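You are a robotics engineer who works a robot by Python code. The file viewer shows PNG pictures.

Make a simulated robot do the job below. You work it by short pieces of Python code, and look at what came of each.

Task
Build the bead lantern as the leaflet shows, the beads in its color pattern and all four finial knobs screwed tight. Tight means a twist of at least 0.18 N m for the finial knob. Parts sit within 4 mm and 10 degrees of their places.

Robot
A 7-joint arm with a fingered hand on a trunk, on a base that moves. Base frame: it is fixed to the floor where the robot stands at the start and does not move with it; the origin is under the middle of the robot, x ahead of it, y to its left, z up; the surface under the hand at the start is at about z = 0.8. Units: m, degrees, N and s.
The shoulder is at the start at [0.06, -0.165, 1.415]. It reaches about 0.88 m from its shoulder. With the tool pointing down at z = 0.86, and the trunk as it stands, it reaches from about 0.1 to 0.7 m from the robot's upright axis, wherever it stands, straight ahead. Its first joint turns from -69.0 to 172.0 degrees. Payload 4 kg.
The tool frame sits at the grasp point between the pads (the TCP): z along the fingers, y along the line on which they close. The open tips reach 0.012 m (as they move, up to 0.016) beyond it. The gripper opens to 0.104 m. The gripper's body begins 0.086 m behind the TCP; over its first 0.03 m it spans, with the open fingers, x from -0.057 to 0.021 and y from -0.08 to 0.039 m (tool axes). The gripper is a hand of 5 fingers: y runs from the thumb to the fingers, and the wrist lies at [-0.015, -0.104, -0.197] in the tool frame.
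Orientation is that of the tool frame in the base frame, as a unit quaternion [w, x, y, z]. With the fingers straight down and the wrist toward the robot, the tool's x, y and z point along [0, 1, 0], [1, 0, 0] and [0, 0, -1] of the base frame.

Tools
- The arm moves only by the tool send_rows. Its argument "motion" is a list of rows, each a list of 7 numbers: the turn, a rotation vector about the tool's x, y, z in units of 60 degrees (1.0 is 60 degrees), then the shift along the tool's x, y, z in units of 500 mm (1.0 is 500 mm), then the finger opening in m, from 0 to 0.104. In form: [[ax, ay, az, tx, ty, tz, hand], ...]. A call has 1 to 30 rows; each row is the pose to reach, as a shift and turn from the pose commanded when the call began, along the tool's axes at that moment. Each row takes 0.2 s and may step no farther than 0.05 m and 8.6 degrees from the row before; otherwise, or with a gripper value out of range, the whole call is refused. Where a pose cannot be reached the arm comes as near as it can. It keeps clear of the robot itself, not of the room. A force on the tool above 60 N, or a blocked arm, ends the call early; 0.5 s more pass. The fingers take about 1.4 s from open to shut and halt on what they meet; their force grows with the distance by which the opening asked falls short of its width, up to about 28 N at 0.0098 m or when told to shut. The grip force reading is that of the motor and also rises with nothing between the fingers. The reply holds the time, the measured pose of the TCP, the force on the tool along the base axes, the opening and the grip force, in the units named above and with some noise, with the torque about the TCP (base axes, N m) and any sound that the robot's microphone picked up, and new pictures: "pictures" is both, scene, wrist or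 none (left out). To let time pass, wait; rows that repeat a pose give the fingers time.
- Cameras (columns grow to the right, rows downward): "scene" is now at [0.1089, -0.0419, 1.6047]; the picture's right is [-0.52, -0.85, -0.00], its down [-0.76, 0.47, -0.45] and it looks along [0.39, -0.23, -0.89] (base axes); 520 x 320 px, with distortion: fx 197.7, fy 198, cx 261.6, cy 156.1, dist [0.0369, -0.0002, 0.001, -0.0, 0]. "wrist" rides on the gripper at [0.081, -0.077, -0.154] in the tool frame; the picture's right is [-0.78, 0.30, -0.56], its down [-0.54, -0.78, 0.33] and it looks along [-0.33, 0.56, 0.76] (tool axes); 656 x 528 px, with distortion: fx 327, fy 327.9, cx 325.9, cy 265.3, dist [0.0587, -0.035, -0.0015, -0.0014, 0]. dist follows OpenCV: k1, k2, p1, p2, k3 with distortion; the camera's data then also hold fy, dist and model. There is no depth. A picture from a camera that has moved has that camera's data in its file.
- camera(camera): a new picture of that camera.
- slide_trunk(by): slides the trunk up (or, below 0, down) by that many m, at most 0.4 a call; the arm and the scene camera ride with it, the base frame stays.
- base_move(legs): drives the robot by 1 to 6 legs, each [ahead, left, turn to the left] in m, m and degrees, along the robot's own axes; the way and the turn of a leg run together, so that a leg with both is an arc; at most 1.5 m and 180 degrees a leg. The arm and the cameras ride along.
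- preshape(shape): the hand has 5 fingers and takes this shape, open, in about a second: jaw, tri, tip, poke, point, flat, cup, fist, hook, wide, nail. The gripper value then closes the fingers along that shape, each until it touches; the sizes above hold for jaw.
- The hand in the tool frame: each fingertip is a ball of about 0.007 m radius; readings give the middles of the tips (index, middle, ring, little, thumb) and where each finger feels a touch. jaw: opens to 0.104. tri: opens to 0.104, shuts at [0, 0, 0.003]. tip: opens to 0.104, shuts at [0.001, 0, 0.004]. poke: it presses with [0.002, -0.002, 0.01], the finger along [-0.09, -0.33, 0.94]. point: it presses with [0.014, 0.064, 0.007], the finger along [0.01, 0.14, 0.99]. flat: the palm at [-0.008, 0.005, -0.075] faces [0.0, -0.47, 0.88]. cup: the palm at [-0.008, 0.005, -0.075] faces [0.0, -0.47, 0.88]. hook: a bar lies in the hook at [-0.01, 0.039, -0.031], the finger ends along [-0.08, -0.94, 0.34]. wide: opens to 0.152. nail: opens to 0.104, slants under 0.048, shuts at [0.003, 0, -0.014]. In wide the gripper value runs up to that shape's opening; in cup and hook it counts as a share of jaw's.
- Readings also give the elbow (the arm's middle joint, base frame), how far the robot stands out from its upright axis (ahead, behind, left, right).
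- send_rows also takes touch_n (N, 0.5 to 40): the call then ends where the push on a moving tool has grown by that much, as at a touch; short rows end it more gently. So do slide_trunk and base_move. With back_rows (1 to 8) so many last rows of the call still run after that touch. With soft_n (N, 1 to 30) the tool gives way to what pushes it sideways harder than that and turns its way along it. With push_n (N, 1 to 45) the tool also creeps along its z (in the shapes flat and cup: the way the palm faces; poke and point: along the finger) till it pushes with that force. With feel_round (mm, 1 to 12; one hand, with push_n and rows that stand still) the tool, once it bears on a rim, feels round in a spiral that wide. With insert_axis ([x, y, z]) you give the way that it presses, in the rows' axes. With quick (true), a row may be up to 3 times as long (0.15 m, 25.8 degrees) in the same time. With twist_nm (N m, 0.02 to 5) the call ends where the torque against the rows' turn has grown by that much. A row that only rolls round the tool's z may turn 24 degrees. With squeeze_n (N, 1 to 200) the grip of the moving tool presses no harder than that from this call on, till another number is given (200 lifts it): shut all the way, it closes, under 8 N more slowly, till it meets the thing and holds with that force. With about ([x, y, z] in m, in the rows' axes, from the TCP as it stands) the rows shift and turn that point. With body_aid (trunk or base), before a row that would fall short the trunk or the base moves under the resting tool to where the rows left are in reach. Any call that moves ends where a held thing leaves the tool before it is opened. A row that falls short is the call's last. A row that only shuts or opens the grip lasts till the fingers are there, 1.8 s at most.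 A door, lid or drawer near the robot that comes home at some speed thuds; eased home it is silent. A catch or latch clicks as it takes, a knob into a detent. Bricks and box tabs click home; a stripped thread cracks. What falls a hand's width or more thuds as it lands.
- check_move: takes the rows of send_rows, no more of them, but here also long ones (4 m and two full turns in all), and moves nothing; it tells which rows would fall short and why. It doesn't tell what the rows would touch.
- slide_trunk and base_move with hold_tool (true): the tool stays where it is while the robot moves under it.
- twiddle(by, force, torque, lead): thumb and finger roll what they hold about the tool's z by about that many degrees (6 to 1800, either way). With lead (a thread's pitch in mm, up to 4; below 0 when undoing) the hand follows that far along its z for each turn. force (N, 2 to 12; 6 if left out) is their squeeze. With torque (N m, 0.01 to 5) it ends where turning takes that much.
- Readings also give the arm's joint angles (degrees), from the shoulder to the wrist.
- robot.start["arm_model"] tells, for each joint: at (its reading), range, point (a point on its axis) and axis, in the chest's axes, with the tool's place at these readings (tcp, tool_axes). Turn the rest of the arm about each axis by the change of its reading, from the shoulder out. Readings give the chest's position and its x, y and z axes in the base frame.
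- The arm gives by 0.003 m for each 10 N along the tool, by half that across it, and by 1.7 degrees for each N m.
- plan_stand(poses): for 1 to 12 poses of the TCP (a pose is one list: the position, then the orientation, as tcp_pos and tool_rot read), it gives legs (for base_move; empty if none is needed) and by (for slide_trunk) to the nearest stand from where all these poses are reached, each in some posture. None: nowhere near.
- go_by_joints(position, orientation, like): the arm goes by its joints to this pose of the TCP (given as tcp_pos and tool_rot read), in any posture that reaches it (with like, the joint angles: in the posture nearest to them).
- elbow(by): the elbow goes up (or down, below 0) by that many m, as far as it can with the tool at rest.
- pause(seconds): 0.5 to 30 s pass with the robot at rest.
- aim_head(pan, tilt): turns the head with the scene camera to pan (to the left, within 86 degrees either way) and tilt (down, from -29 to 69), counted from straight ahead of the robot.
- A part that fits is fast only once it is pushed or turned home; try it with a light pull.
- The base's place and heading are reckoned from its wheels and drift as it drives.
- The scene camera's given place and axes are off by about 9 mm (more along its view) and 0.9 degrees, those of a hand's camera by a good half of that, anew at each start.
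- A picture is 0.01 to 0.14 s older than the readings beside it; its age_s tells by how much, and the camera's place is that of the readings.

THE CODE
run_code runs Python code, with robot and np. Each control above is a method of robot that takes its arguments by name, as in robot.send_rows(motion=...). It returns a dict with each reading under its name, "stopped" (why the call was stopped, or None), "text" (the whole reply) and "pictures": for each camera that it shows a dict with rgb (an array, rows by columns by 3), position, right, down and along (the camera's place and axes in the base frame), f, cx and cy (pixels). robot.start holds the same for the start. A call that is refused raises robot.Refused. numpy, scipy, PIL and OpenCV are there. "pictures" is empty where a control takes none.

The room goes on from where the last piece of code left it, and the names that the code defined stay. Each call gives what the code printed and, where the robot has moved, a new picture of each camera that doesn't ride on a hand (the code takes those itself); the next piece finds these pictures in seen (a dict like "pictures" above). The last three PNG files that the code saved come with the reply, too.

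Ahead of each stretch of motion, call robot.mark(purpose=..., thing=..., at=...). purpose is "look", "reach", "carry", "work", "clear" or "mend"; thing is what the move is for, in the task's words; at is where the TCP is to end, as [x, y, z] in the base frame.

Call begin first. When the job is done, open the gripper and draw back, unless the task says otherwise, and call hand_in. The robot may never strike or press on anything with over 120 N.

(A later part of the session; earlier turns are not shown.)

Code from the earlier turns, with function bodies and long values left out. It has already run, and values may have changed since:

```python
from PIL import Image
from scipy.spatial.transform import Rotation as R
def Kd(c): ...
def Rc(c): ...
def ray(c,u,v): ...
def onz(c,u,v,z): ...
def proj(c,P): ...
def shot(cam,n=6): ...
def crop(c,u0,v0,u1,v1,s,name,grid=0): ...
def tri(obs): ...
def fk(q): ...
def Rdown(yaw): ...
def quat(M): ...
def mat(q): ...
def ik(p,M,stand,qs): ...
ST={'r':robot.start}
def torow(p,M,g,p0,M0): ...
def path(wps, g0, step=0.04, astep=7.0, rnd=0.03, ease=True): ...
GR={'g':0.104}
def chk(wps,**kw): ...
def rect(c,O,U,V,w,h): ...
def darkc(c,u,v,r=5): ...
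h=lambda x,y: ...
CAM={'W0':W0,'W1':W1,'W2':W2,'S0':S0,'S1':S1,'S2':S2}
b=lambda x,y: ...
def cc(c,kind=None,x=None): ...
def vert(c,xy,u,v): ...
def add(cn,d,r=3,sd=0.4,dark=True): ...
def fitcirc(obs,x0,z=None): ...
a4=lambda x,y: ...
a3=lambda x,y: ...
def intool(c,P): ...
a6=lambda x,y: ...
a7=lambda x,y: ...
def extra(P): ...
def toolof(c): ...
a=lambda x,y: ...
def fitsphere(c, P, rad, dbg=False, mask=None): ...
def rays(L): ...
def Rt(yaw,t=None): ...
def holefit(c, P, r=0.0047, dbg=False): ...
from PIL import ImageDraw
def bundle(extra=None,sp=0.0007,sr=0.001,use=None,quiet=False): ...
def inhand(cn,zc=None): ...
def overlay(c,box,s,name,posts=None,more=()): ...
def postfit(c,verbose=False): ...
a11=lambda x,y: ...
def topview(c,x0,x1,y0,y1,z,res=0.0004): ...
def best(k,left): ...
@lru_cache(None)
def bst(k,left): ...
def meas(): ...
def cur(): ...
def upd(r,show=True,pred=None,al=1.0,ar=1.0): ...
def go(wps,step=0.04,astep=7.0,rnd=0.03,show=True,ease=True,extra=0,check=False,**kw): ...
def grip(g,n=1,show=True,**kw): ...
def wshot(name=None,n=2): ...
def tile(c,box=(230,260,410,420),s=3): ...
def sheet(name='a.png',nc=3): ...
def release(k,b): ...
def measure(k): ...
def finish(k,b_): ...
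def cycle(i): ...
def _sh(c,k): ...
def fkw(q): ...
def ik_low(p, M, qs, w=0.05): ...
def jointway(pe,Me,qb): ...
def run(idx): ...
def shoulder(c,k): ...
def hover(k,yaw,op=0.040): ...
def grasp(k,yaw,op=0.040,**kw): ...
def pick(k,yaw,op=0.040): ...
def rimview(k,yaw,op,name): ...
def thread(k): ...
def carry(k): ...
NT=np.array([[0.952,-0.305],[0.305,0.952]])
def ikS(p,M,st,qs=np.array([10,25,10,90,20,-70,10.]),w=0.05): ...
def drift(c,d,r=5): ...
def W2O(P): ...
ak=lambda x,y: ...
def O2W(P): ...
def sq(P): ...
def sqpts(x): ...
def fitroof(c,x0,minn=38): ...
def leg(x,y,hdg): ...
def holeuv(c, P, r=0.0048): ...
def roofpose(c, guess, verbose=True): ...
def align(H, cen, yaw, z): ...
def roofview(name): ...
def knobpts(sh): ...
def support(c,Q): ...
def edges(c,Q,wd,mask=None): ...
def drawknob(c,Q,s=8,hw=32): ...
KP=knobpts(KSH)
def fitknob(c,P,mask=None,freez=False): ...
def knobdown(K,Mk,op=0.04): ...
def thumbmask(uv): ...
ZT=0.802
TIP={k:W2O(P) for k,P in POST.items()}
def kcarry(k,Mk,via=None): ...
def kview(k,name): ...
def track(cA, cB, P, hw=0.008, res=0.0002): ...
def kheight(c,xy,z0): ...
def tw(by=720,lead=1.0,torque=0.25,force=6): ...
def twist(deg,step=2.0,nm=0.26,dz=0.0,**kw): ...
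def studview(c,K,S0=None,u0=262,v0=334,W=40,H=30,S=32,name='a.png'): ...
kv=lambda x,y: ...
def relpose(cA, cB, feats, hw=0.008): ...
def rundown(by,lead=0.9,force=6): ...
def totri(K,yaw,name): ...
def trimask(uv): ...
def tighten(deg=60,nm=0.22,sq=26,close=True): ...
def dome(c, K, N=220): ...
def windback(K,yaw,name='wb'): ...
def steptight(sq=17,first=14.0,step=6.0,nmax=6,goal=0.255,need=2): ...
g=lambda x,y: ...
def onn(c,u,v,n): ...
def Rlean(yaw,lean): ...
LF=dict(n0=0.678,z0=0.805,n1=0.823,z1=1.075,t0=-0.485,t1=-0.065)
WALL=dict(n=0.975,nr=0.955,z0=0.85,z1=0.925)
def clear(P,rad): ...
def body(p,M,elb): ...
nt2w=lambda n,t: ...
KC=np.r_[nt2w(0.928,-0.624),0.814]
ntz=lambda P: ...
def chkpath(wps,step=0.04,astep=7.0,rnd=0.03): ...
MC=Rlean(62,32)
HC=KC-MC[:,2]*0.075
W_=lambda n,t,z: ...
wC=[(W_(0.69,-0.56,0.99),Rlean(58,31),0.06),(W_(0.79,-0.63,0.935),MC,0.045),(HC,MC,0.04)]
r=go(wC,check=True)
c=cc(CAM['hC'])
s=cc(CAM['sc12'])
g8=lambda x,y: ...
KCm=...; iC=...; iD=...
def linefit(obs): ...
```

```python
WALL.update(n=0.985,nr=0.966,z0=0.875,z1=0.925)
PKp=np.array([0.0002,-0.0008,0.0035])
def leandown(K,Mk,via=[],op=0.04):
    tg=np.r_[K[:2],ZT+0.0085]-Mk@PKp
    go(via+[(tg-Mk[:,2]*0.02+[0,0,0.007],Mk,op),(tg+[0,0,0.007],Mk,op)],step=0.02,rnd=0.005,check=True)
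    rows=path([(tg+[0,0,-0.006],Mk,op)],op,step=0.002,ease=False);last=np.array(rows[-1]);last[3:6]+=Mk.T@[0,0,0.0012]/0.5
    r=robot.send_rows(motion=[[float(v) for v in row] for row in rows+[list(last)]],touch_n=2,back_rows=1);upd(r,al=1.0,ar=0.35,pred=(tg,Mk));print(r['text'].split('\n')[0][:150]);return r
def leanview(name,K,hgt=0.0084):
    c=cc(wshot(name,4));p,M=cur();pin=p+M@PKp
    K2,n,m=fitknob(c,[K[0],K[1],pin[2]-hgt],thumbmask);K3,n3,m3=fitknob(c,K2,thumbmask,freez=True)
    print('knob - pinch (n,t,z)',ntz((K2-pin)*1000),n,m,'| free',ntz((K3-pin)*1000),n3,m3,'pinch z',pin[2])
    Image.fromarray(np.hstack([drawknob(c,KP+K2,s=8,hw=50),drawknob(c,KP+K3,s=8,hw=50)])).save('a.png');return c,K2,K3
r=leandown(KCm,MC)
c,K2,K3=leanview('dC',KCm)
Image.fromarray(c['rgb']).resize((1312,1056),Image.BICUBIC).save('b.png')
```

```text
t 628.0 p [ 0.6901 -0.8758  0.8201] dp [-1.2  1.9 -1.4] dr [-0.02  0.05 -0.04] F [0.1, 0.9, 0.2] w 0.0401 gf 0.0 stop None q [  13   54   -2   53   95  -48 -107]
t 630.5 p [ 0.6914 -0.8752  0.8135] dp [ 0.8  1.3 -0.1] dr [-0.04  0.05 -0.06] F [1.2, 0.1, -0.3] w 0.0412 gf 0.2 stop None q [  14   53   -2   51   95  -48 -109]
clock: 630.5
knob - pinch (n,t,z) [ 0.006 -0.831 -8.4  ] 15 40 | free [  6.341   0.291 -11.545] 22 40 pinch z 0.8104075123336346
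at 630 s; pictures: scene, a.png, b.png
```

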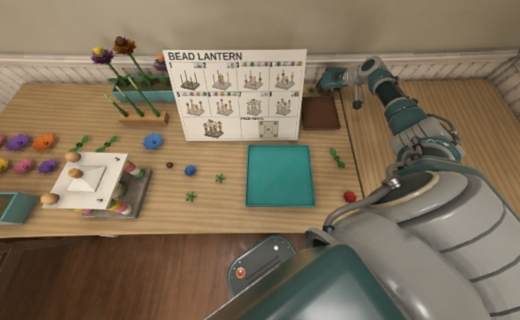

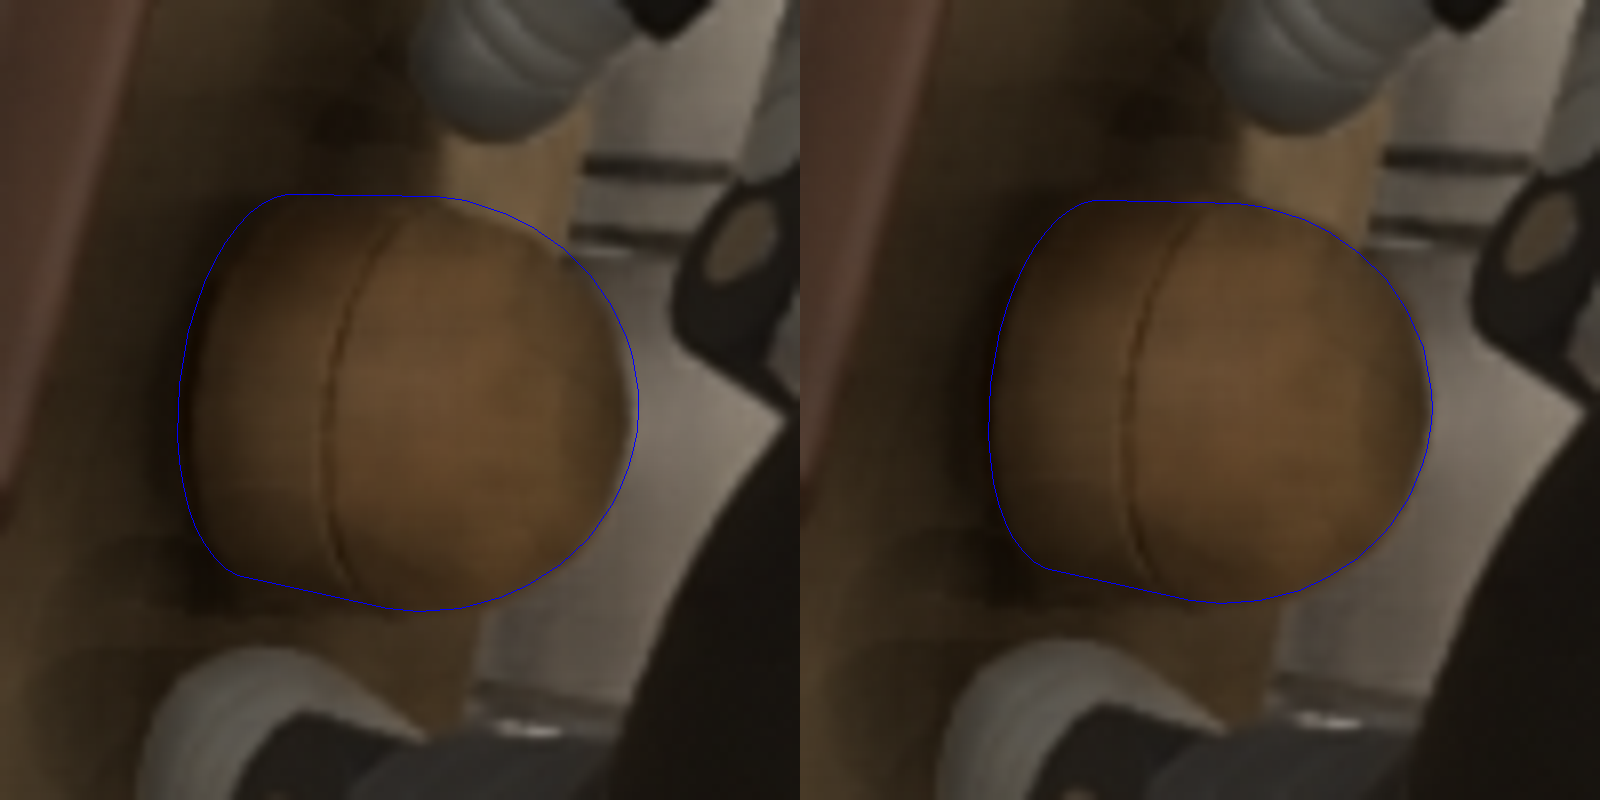

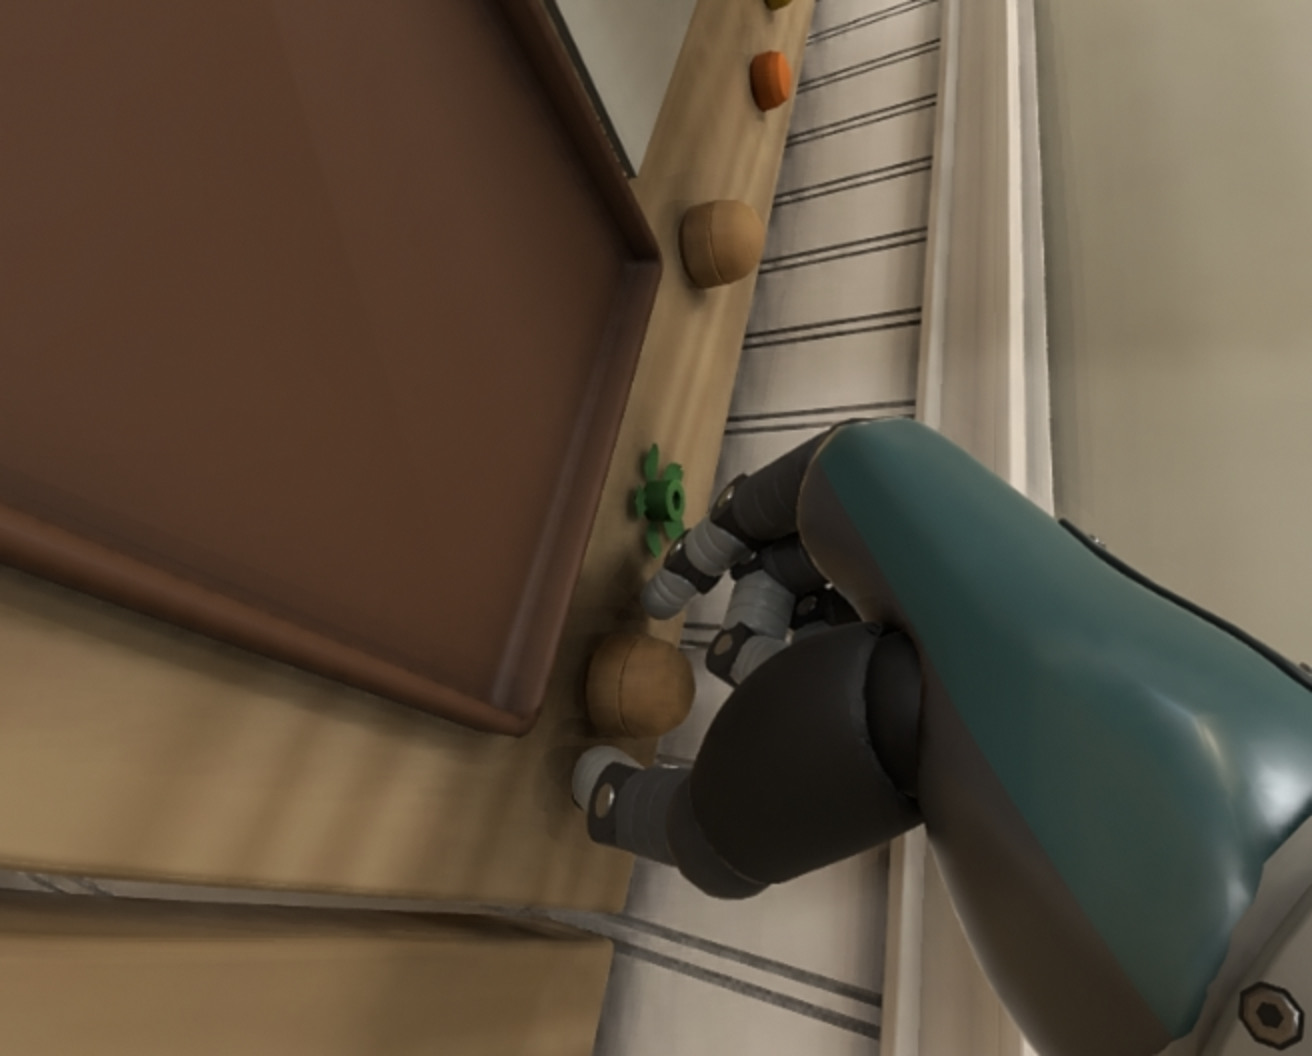

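```python
c=cc(CAM['dC']);u0,v0,W,H,S=285,308,72,68,14
def enh(c,u0,v0,W,H,S,Ks):
    a_=c['rgb'][v0:v0+H,u0:u0+W].astype(float)+2;lum=np.log(a_.sum(2));col=np.log(a_[...,0]/a_[...,1]);outs=[]
    for ch in (lum,col):
        lo,hi=np.percentile(ch,[1,80 if ch is lum else 99]);im=Image.fromarray((np.clip((ch-lo)/(hi-lo),0,1)*255).astype(np.uint8)).resize((W*S,H*S),Image.BICUBIC).convert('RGB');d=ImageDraw.Draw(im)
        for K,colr in Ks:
            uv=support(c,KP+K)[1];d.line([((x-u0+.5)*S,(y-v0+.5)*S) for x,y in list(uv)+[uv[0]]],fill=colr)
        outs.append(np.array(im))
    return np.hstack(outs)
Image.fromarray(enh(c,u0,v0,W,H,13,[(K2,(0,0,255)),(K3,(255,0,0))])).save('a.png')
cH=cc(CAM['hC'])
for nm,ua,ub in [('sepal hole',(562,561),(677,500)),('C',(523,711),(645,686)),('D',(612,347),(724,243)),('orange',(673,190),(772,80)),('plate corner',(527,308),(636,177)),('table corner',(501,908),(611,939))]:
    P,e_=tri([(cH,*h(*ua)),(c,*h(*ub))]);print(nm,ntz(P*1000),e_)
print(ntz((cur()[0]+cur()[1]@PKp)*1000))
```

```text
sepal hole [ 925.033 -565.287  811.064] [array([0.1, 0.2]), array([-0.2, -0.3])]
C [ 924.192 -625.333  815.419] [array([0. , 0.2]), array([-0.1, -0.3])]
D [ 911.416 -464.659  812.651] [array([0.2, 0.3]), array([-0.3, -0.4])]
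orange [ 926.681 -335.84   807.013] [array([0.3, 0.4]), array([-0.4, -0.5])]
plate corner [ 869.791 -481.705  800.571] [array([0.6, 0.5]), array([-0.6, -0.7])]
table corner [ 966.2   -687.854  800.865] [array([ 0.1, -0.4]), array([-0.1,  0.5])]
[ 926.675 -623.373  810.408]
at 630 s; pictures: a.png
```

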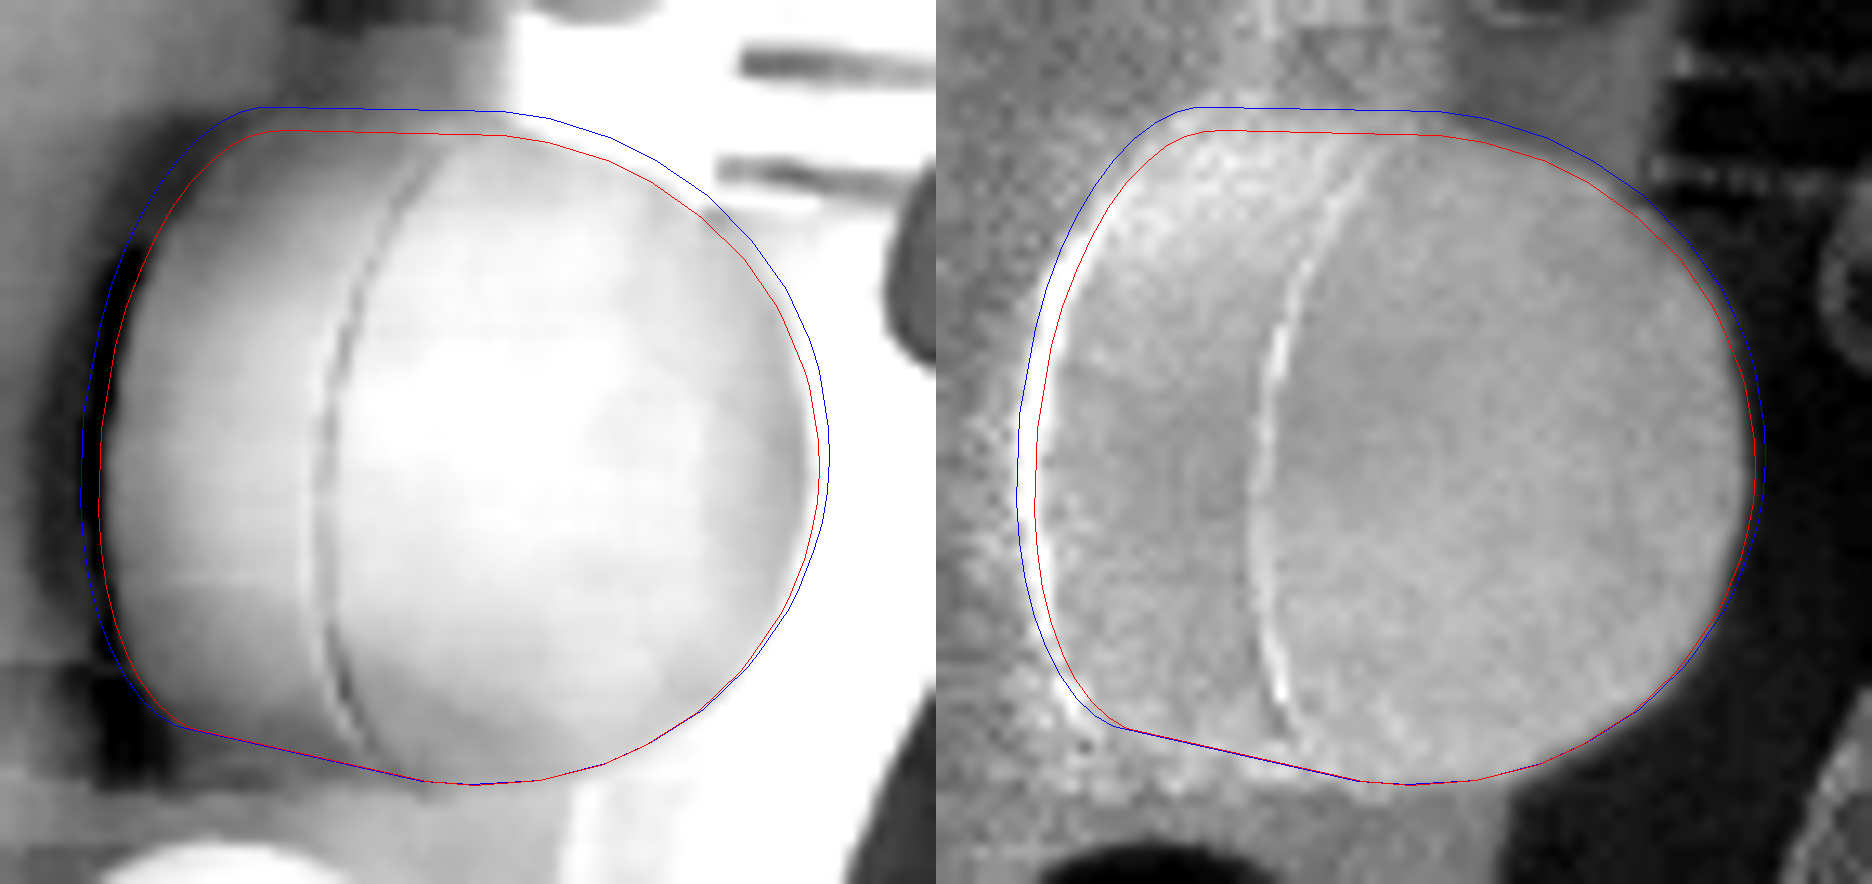

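```python
p,M=cur();d=np.r_[nt2w(0.0035,-0.0003),0]
go([(p+d,MC,0.04)],step=0.004)
c,K2,K3=leanview('dC2',KCm,hgt=0.010)
r=grip(0.0,squeeze_n=8);print(r['fingertips'][0],r['fingertips'][4],r.get('touch'))
c,K2,K3=leanview('gC',K2,hgt=0.010)
Image.fromarray(enh(c,285,308,72,68,13,[(K2,(0,0,255)),(K3,(255,0,0))])).save('b.png')
```

```text
t 631.0 p [ 0.6946 -0.8766  0.8132] dp [-0.1 -0.1 -0.8] dr [-0.02  0.2  -0.04] F [-0.9, -0.7, 0.0] w 0.0412 gf 0.0 stop None q [  16   53   -2   49   95  -49 -110]
knob - pinch (n,t,z) [  0.165  -0.024 -10.   ] 20 38 | free [  3.682   1.154 -11.601] 20 38 pinch z 0.8101282711273934
t 632.5 p [ 0.6945 -0.8766  0.8131] dp [-0.3 -0.3 -0.2] dr [-0.01  0.04 -0.02] F [0.3, 0.2, -0.2] w 0.0253 gf 7.6 stop None q [  16   53   -2   49   95  -49 -110]
[0.0, 0.0169, 0.004] [0.0005, -0.0197, 0.0017] [[0.0006, 0.0128, 0.0033], None, None, None, [0.0008, -0.0141, 0.0023]]
knob - pinch (n,t,z) [  0.475   2.268 -10.   ] 20 39 | free [  3.367   2.794 -11.684] 28 39 pinch z 0.8100735739417557
at 632 s; pictures: scene, a.png, b.png
```

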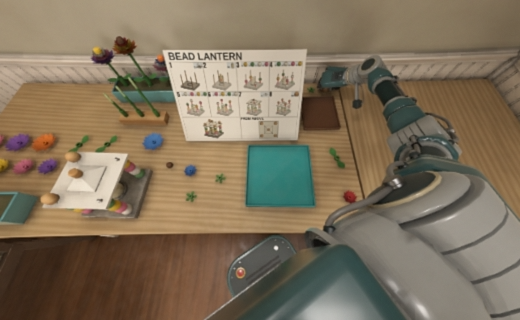

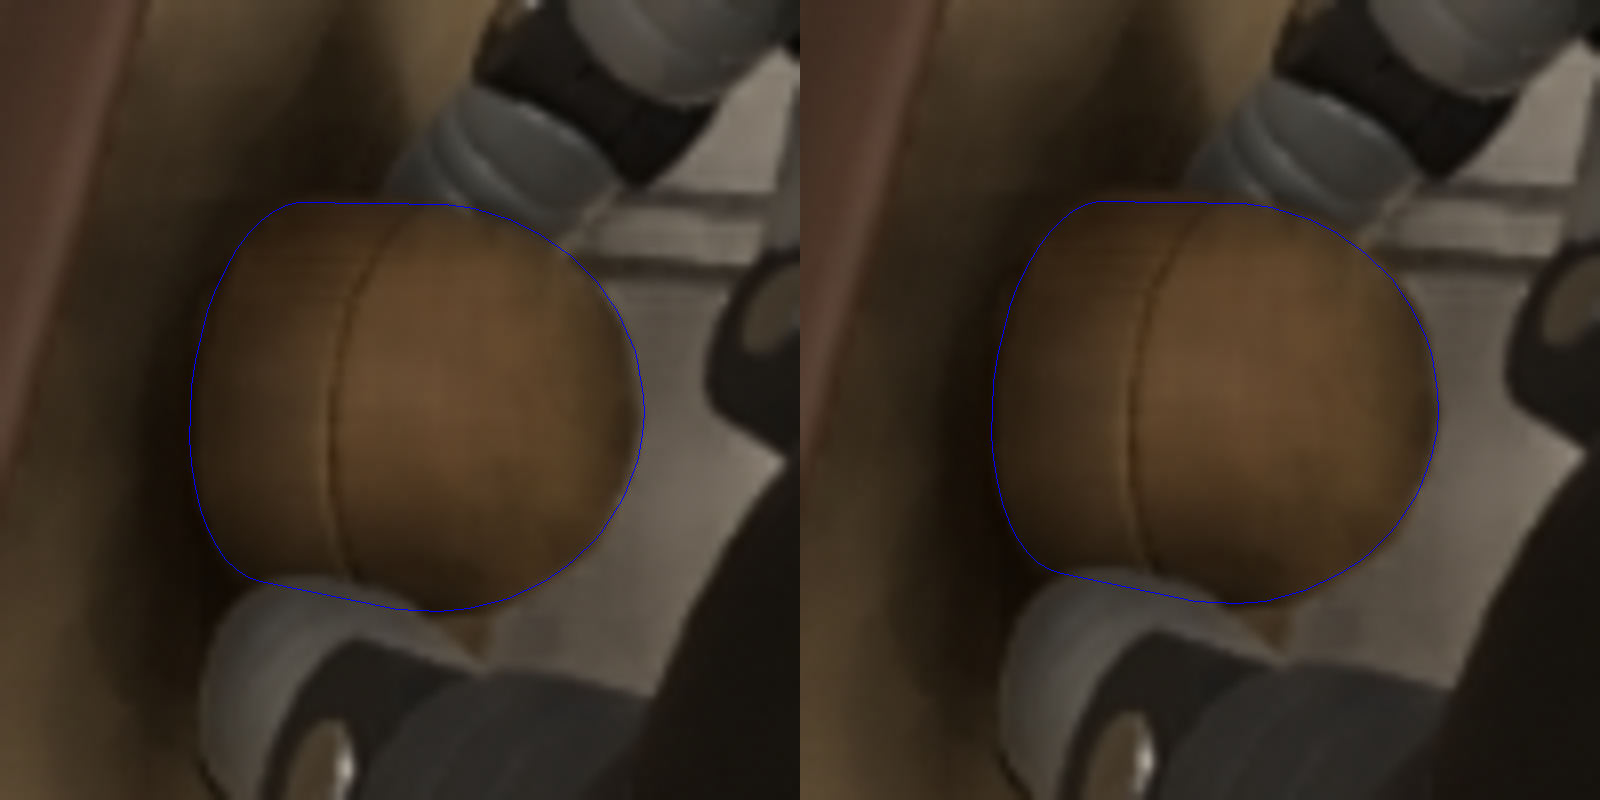

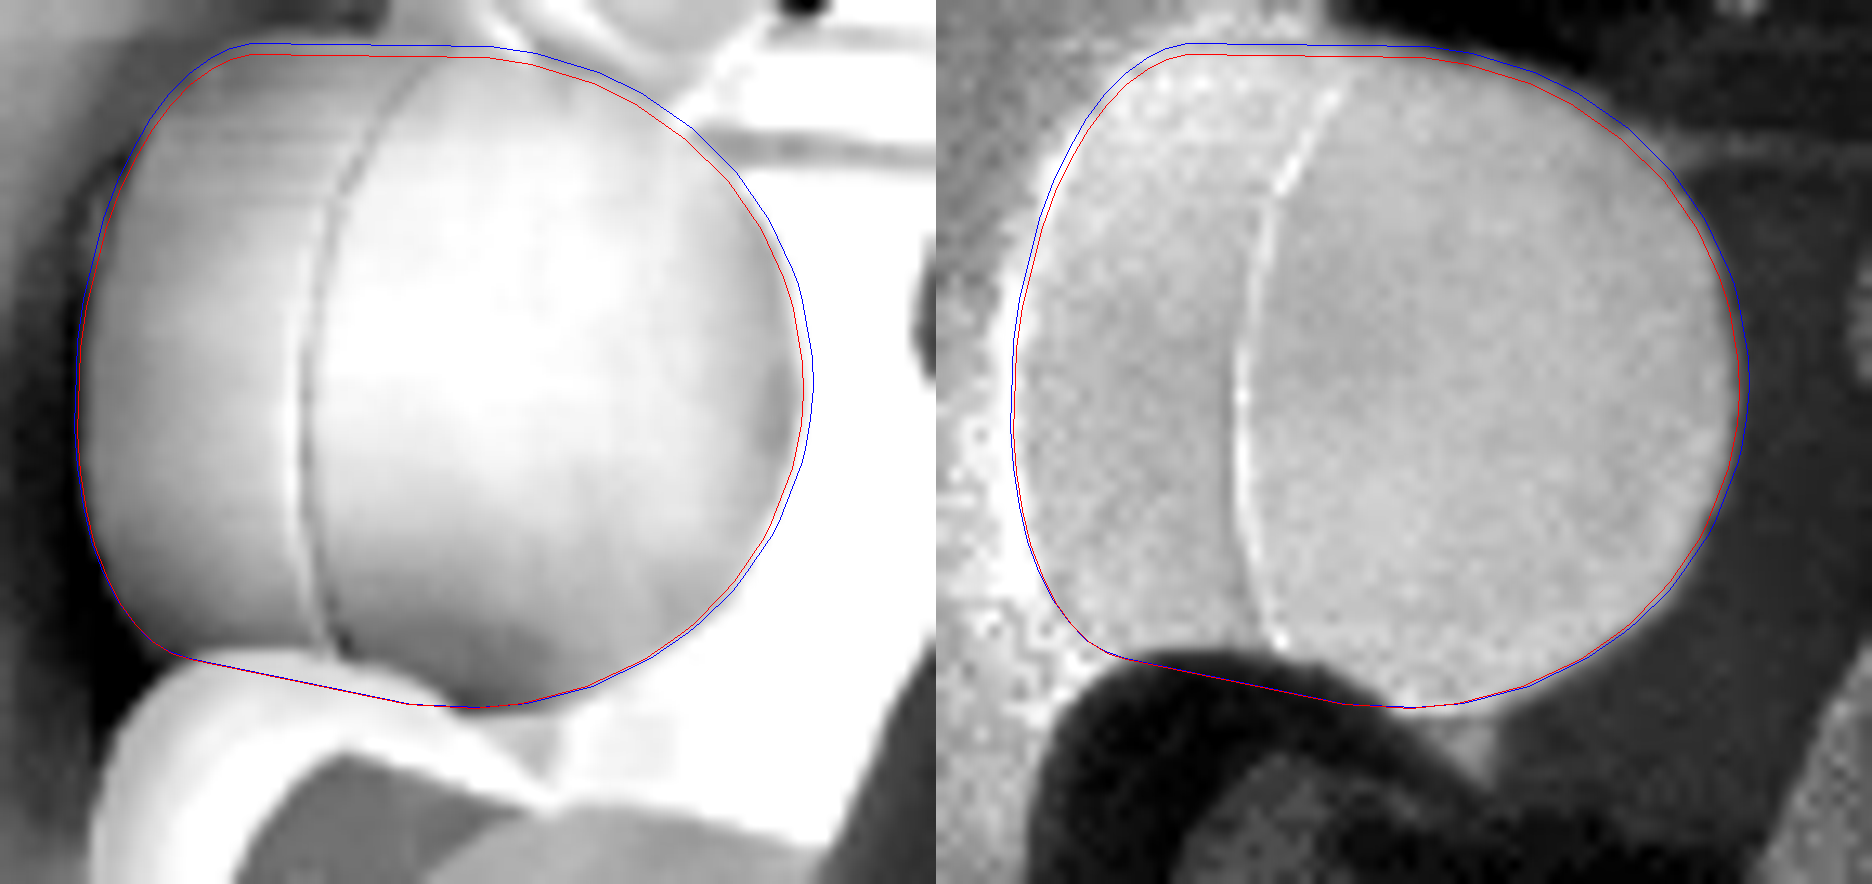

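```python
cg=cc(wshot('gC2',6));cv=cc(CAM['vB'])
u0,v0,W,H,S=280,290,80,110,10
def tile(c,gain):
    a_=np.clip((c['rgb'][v0:v0+H,u0:u0+W].astype(float)*gain/255)**0.8*255,0,255).astype(np.uint8);im=Image.fromarray(a_).resize((W*S,H*S),Image.BICUBIC);d=ImageDraw.Draw(im)
    p,M=c['tool']
    for y in (0.0178,-0.0198,-0.001):
        x,y_=proj(c,(p+M@[0,y,0.0033])[None])[0];x=(x-u0+.5)*S;y_=(y_-v0+.5)*S;d.line([(x-12,y_),(x+12,y_)],fill=(255,0,0));d.line([(x,y_-12),(x,y_+12)],fill=(255,0,0))
    return np.array(im)
Image.fromarray(np.hstack([tile(cv,1.2),tile(cg,2.0)])).save('a.png')
p,M=cur();pin=p+M@PKp
for hg in (0.007,0.0085,0.010):
    K_,n,m=fitknob(cg,[K2[0],K2[1],pin[2]-hg],thumbmask);print(hg,ntz((K_-pin)*1000),n,m,'axis point in tool',np.round(M.T@(K_+[0,0,hg]-p)*1000,1))
```

```text
0.007 [-3.595  0.878 -7.   ] 18 40 axis point in tool [ 3.3 -0.6  1.5]
0.0085 [-1.477  1.572 -8.5  ] 18 39 axis point in tool [1.7 0.5 2.6]
0.01 [  0.515   2.179 -10.   ] 19 39 axis point in tool [0.1 1.4 3.6]
at 632 s; pictures: a.png
```

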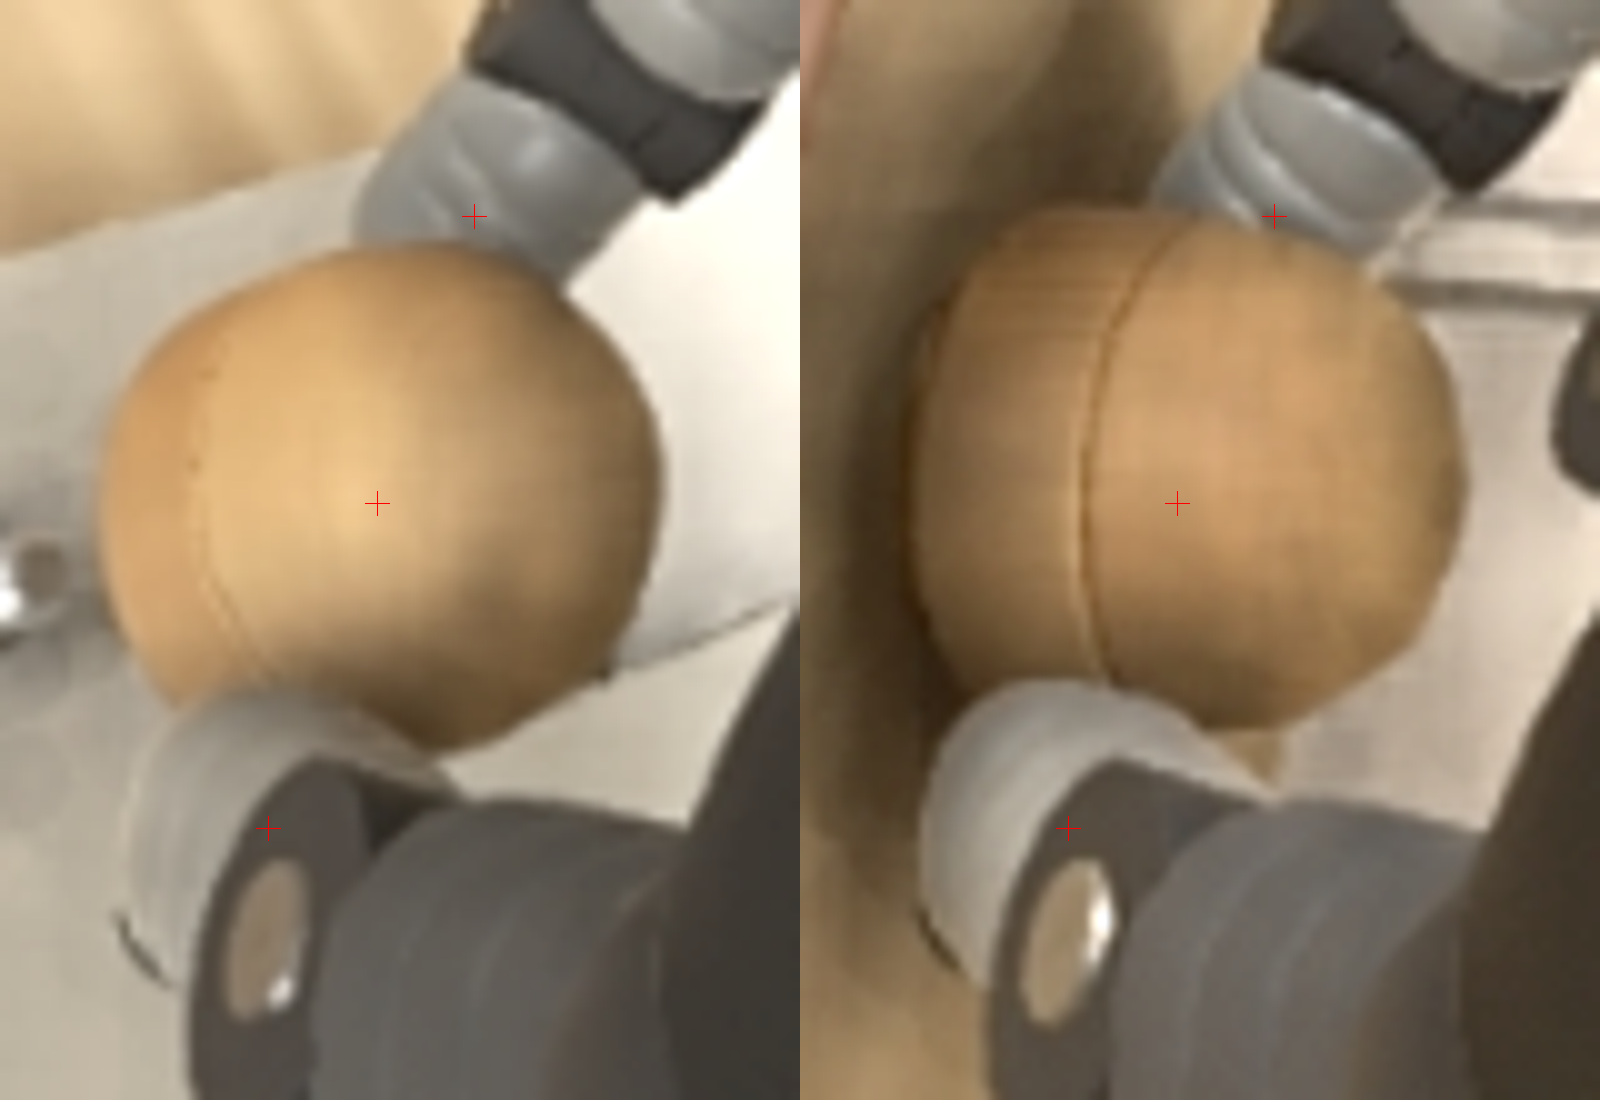

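```python
p,M=cur();K_,n,m=fitknob(cg,[K2[0],K2[1],pin[2]-0.008],thumbmask);ST['KT']=M.T@(K_-p);print(ST['KT'])
MB=Rlean(62,32);tg=np.r_[TIP['BR'][:2],0.972]-MB@ST['KT']
wps=[(p+np.r_[nt2w(-0.004,0),0.03],M,0),(W_(0.85,-0.63,0.905),M,0),(W_(0.72,-0.60,0.97),M,0),(W_(0.62,-0.45,1.0),MB,0),(W_(0.55,-0.15,1.015),MB,0),(tg+[0,0,0.026],MB,0),(tg,MB,0)]
chkpath(wps,step=0.042)
```

```text
[0.0064 0.0001 0.0091]
[[   0.924   -0.623    0.835    0.145    0.018    0.      21.      38.      33.      51.      59.     -68.    -113.   ]
 [   0.899   -0.625    0.864    0.12     0.044    0.      20.      32.      44.      64.      50.     -79.    -110.   ]
 [   0.867   -0.628    0.89     0.1      0.083    0.      15.      30.      47.      76.      50.     -84.    -105.   ]
 [   0.833   -0.625    0.913    0.087    0.119    0.       8.      29.      48.      87.      54.     -87.     -99.   ]
 [   0.797   -0.618    0.931    0.068    0.155    0.       1.      29.      49.      97.      58.     -87.     -92.   ]
 [   0.761   -0.609    0.949    0.063    0.192    0.      -7.      29.      50.     106.      62.     -87.     -86.   ]
 [   0.727   -0.598    0.966    0.072    0.228    0.     -14.      29.      51.     115.      66.     -86.     -80.   ]
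 [   0.7     -0.571    0.976    0.07     0.256    0.     -19.      29.      50.     123.      66.     -83.     -73.   ]
 [   0.678   -0.537    0.983    0.073    0.279    0.     -22.      30.      46.     130.      64.     -81.     -66.   ]
 [   0.655   -0.503    0.989    0.093    0.303    0.     -24.      30.      42.     137.      60.     -80.     -59.   ]
 [   0.633   -0.469    0.996    0.116    0.326    0.     -23.      30.      37.     143.      54.     -80.     -51.   ]
 [   0.616   -0.433    1.001    0.132    0.343   13.3    -19.      32.      28.     144.      49.     -82.     -45.   ]
 [   0.606   -0.393    1.003    0.142    0.354   22.4    -14.      42.      14.     144.      43.     -77.     -30.   ]
 [   0.597   -0.353    1.005    0.151    0.363   24.3     52.      81.     -71.     144.      31.     -56.      19.   ]
 [   0.588   -0.313    1.007    0.16     0.366   18.9     56.      70.     -73.     144.      29.     -68.      22.   ]
 [   0.578   -0.273    1.009    0.17     0.341    6.7     58.      60.     -75.     144.      26.     -78.      26.   ]
 [   0.569   -0.233    1.011    0.179    0.391    0.      28.      36.     -42.     142.      17.     -95.       1.   ]
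 [   0.56    -0.193    1.013    0.173    0.384    0.      34.      30.     -49.     137.      14.     -98.       4.   ]
 [   0.551   -0.152    1.014    0.156    0.36     0.      46.      27.     -60.     132.      16.     -98.      13.   ]
 [   0.545   -0.112    1.014    0.154    0.331    0.      58.      25.     -73.     125.      21.     -95.      24.   ]
 [   0.54    -0.071    1.013    0.166    0.318    0.      69.      20.     -82.     118.      26.     -91.      32.   ]
 [   0.535   -0.03     1.011    0.182    0.322    0.      75.      14.     -87.     110.      29.     -87.      36.   ]
 [   0.53     0.011    1.01     0.198    0.334    0.      77.       8.     -89.     101.      30.     -84.      37.   ]
 [   0.527    0.043    1.       0.21     0.349    0.      77.       3.     -90.      94.      30.     -82.      36.   ]
 [   0.527    0.045    0.983    0.207    0.353    0.      74.       3.     -90.      93.      28.     -81.      36.   ]]
would fall short: row 12, 13, 14, 15, 16, 17, 18, 19, 20, 21, 22, 23, 24, 25 (row 12: joint 4 at its end (1 is at the shoulder); short by 0.038 m and 0.0 degrees; another posture of the arm reaches the last pose; with body_aid the robot looks for a place from which the rows are in reach)
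fingertips at the last pose, as now bent (base frame): [[0.525, -0.105, 0.979], [0.496, -0.113, 1.03], [0.503, -0.12, 1.045], [0.507, -0.123, 1.057], [0.506, -0.137, 0.98]]
at 632 s; pictures: scene
```

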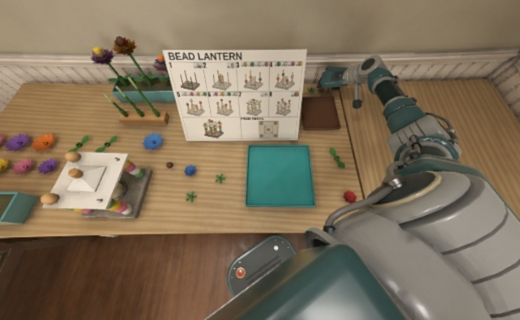

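```python
wps=[(p+np.r_[nt2w(-0.004,0),0.03],M,0),(W_(0.85,-0.63,0.90),M,0),(W_(0.72,-0.60,0.95),M,0),(W_(0.67,-0.48,0.97),MB,0),(W_(0.645,-0.30,0.98),MB,0),(W_(0.57,-0.08,1.005),MB,0),(tg+[0,0,0.026],MB,0),(tg,MB,0)]
chkpath(wps,step=0.042)
```

```text
[[   0.924   -0.623    0.834    0.145    0.017    0.      21.      38.      33.      51.      59.     -68.    -113.   ]
 [   0.899   -0.625    0.863    0.12     0.044    0.      20.      32.      44.      64.      50.     -78.    -110.   ]
 [   0.866   -0.628    0.887    0.1      0.082    0.      14.      30.      47.      76.      51.     -84.    -105.   ]
 [   0.832   -0.625    0.906    0.087    0.12     0.       7.      29.      48.      86.      55.     -86.     -99.   ]
 [   0.795   -0.617    0.921    0.069    0.157    0.      -1.      29.      48.      97.      59.     -85.     -93.   ]
 [   0.758   -0.609    0.935    0.061    0.194    0.      -9.      29.      49.     106.      63.     -84.     -87.   ]
 [   0.725   -0.595    0.948    0.066    0.228    0.     -17.      29.      50.     114.      66.     -81.     -81.   ]
 [   0.705   -0.564    0.956    0.056    0.249    0.     -21.      29.      47.     121.      65.     -78.     -74.   ]
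 [   0.689   -0.527    0.962    0.051    0.265    0.     -22.      30.      42.     127.      61.     -77.     -67.   ]
 [   0.675   -0.49     0.968    0.065    0.28     0.     -21.      30.      36.     132.      56.     -76.     -59.   ]
 [   0.666   -0.451    0.972    0.075    0.29     0.     -18.      30.      29.     136.      49.     -77.     -53.   ]
 [   0.66    -0.411    0.974    0.081    0.295    0.     -13.      30.      20.     137.      42.     -79.     -46.   ]
 [   0.654   -0.371    0.976    0.087    0.301    0.      -7.      30.      10.     138.      35.     -81.     -40.   ]
 [   0.649   -0.331    0.978    0.093    0.307    0.      -1.      30.       0.     137.      29.     -83.     -34.   ]
 [   0.641   -0.292    0.981    0.101    0.315    0.       6.      30.     -10.     136.      23.     -85.     -27.   ]
 [   0.629   -0.253    0.985    0.114    0.328    0.      13.      29.     -21.     135.      19.     -87.     -20.   ]
 [   0.616   -0.215    0.99     0.127    0.342    0.      22.      29.     -32.     132.      16.     -89.     -12.   ]
 [   0.603   -0.177    0.994    0.141    0.355    0.      31.      29.     -43.     129.      15.     -90.      -3.   ]
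 [   0.59    -0.139    0.998    0.154    0.365    0.      43.      28.     -56.     125.      16.     -91.       7.   ]
 [   0.577   -0.101    1.003    0.153    0.336    0.      56.      25.     -69.     120.      20.     -90.      19.   ]
 [   0.564   -0.063    1.005    0.163    0.319    0.      67.      21.     -81.     114.      25.     -87.      29.   ]
 [   0.55    -0.025    1.007    0.18     0.321    0.      74.      15.     -87.     108.      28.     -85.      34.   ]
 [   0.537    0.014    1.008    0.197    0.334    0.      77.       8.     -89.     100.      30.     -83.      36.   ]
 [   0.527    0.043    1.       0.21     0.349    0.      76.       3.     -90.      94.      30.     -81.      36.   ]
 [   0.527    0.045    0.983    0.207    0.353    0.      74.       3.     -90.      93.      28.     -81.      36.   ]]
every row is in reach
fingertips at the last pose, as now bent (base frame): [[0.525, -0.105, 0.979], [0.496, -0.113, 1.03], [0.503, -0.12, 1.045], [0.507, -0.123, 1.057], [0.506, -0.137, 0.98]]
at 632 s; pictures: scene
```

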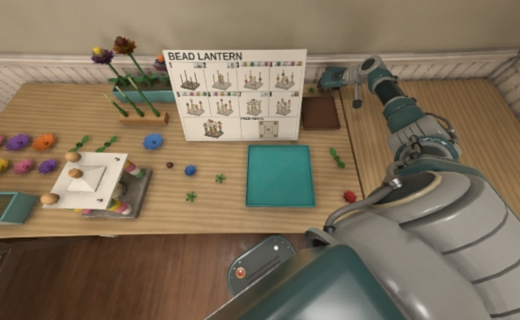

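```python
robot.mark(purpose='carry',thing='finial knob',at=[float(tg[0]),float(tg[1]),0.955])
r=go(wps,step=0.042);print(r['elbow'],r["joints allow a turn about the tool's z of"])
cA=cc(wshot('vC',6));Image.fromarray(cA['rgb']).resize((1312,1056),Image.BICUBIC).save('b.png')
p,M=cur();K,n,m=fitknob(cA,p+M@ST['KT'],thumbmask);K3,n3,m3=fitknob(cA,K,thumbmask,freez=True);print('knob',K,n,m,intool(cA,K),'free',intool(cA,K3),n3)
def kv2(c,K,S0=None,name='a.png',u0=250,v0=295,W=110,H=90,S=12):
    im=Image.fromarray(c['rgb']).crop((u0,v0,u0+W,v0+H)).resize((W*S,H*S),Image.BICUBIC);d=ImageDraw.Draw(im)
    th=np.linspace(0,2*np.pi,40);D=np.stack([np.cos(th),np.sin(th),0*th],1);L=lambda uv,col:d.line([((a_-u0+.5)*S,(b_-v0+.5)*S) for a_,b_ in uv],fill=col)
    uv=support(c,KP+K)[1];L(list(uv)+[uv[0]],(0,0,255));L(proj(c,K+[0,0,0.0111]+D*0.0139),(0,0,255));L(proj(c,np.r_[K[:2],0.952]+D*0.0023),(255,0,0));L(proj(c,np.r_[K[:2],0.9408]+D*0.0048),(255,0,0))
    if S0 is not None: L(proj(c,S0+D*0.0025),(0,255,0));L(proj(c,S0-[0,0,0.0112]+D*0.003),(0,255,0))
    im.save(name)
kv2(cA,K)
```

```text
t 638.0 p [ 0.5136 -0.1195  0.9838] dp [-2.2 -1.8  1. ] dr [0.08 0.03 0.01] F [0.2, -0.5, 0.8] w 0.0237 gf 7.9 stop None q [ 52  -3 -67  92   7 -89  13]
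[0.3843, -0.4727, 1.0544] [70.0, -110.0]
knob [ 0.5104 -0.1183  0.9727] 21 41 [ 0.0088 -0.0004  0.0076] free [0.0067 0.0011 0.012 ] 22
at 638 s; pictures: scene, b.png, a.png
```

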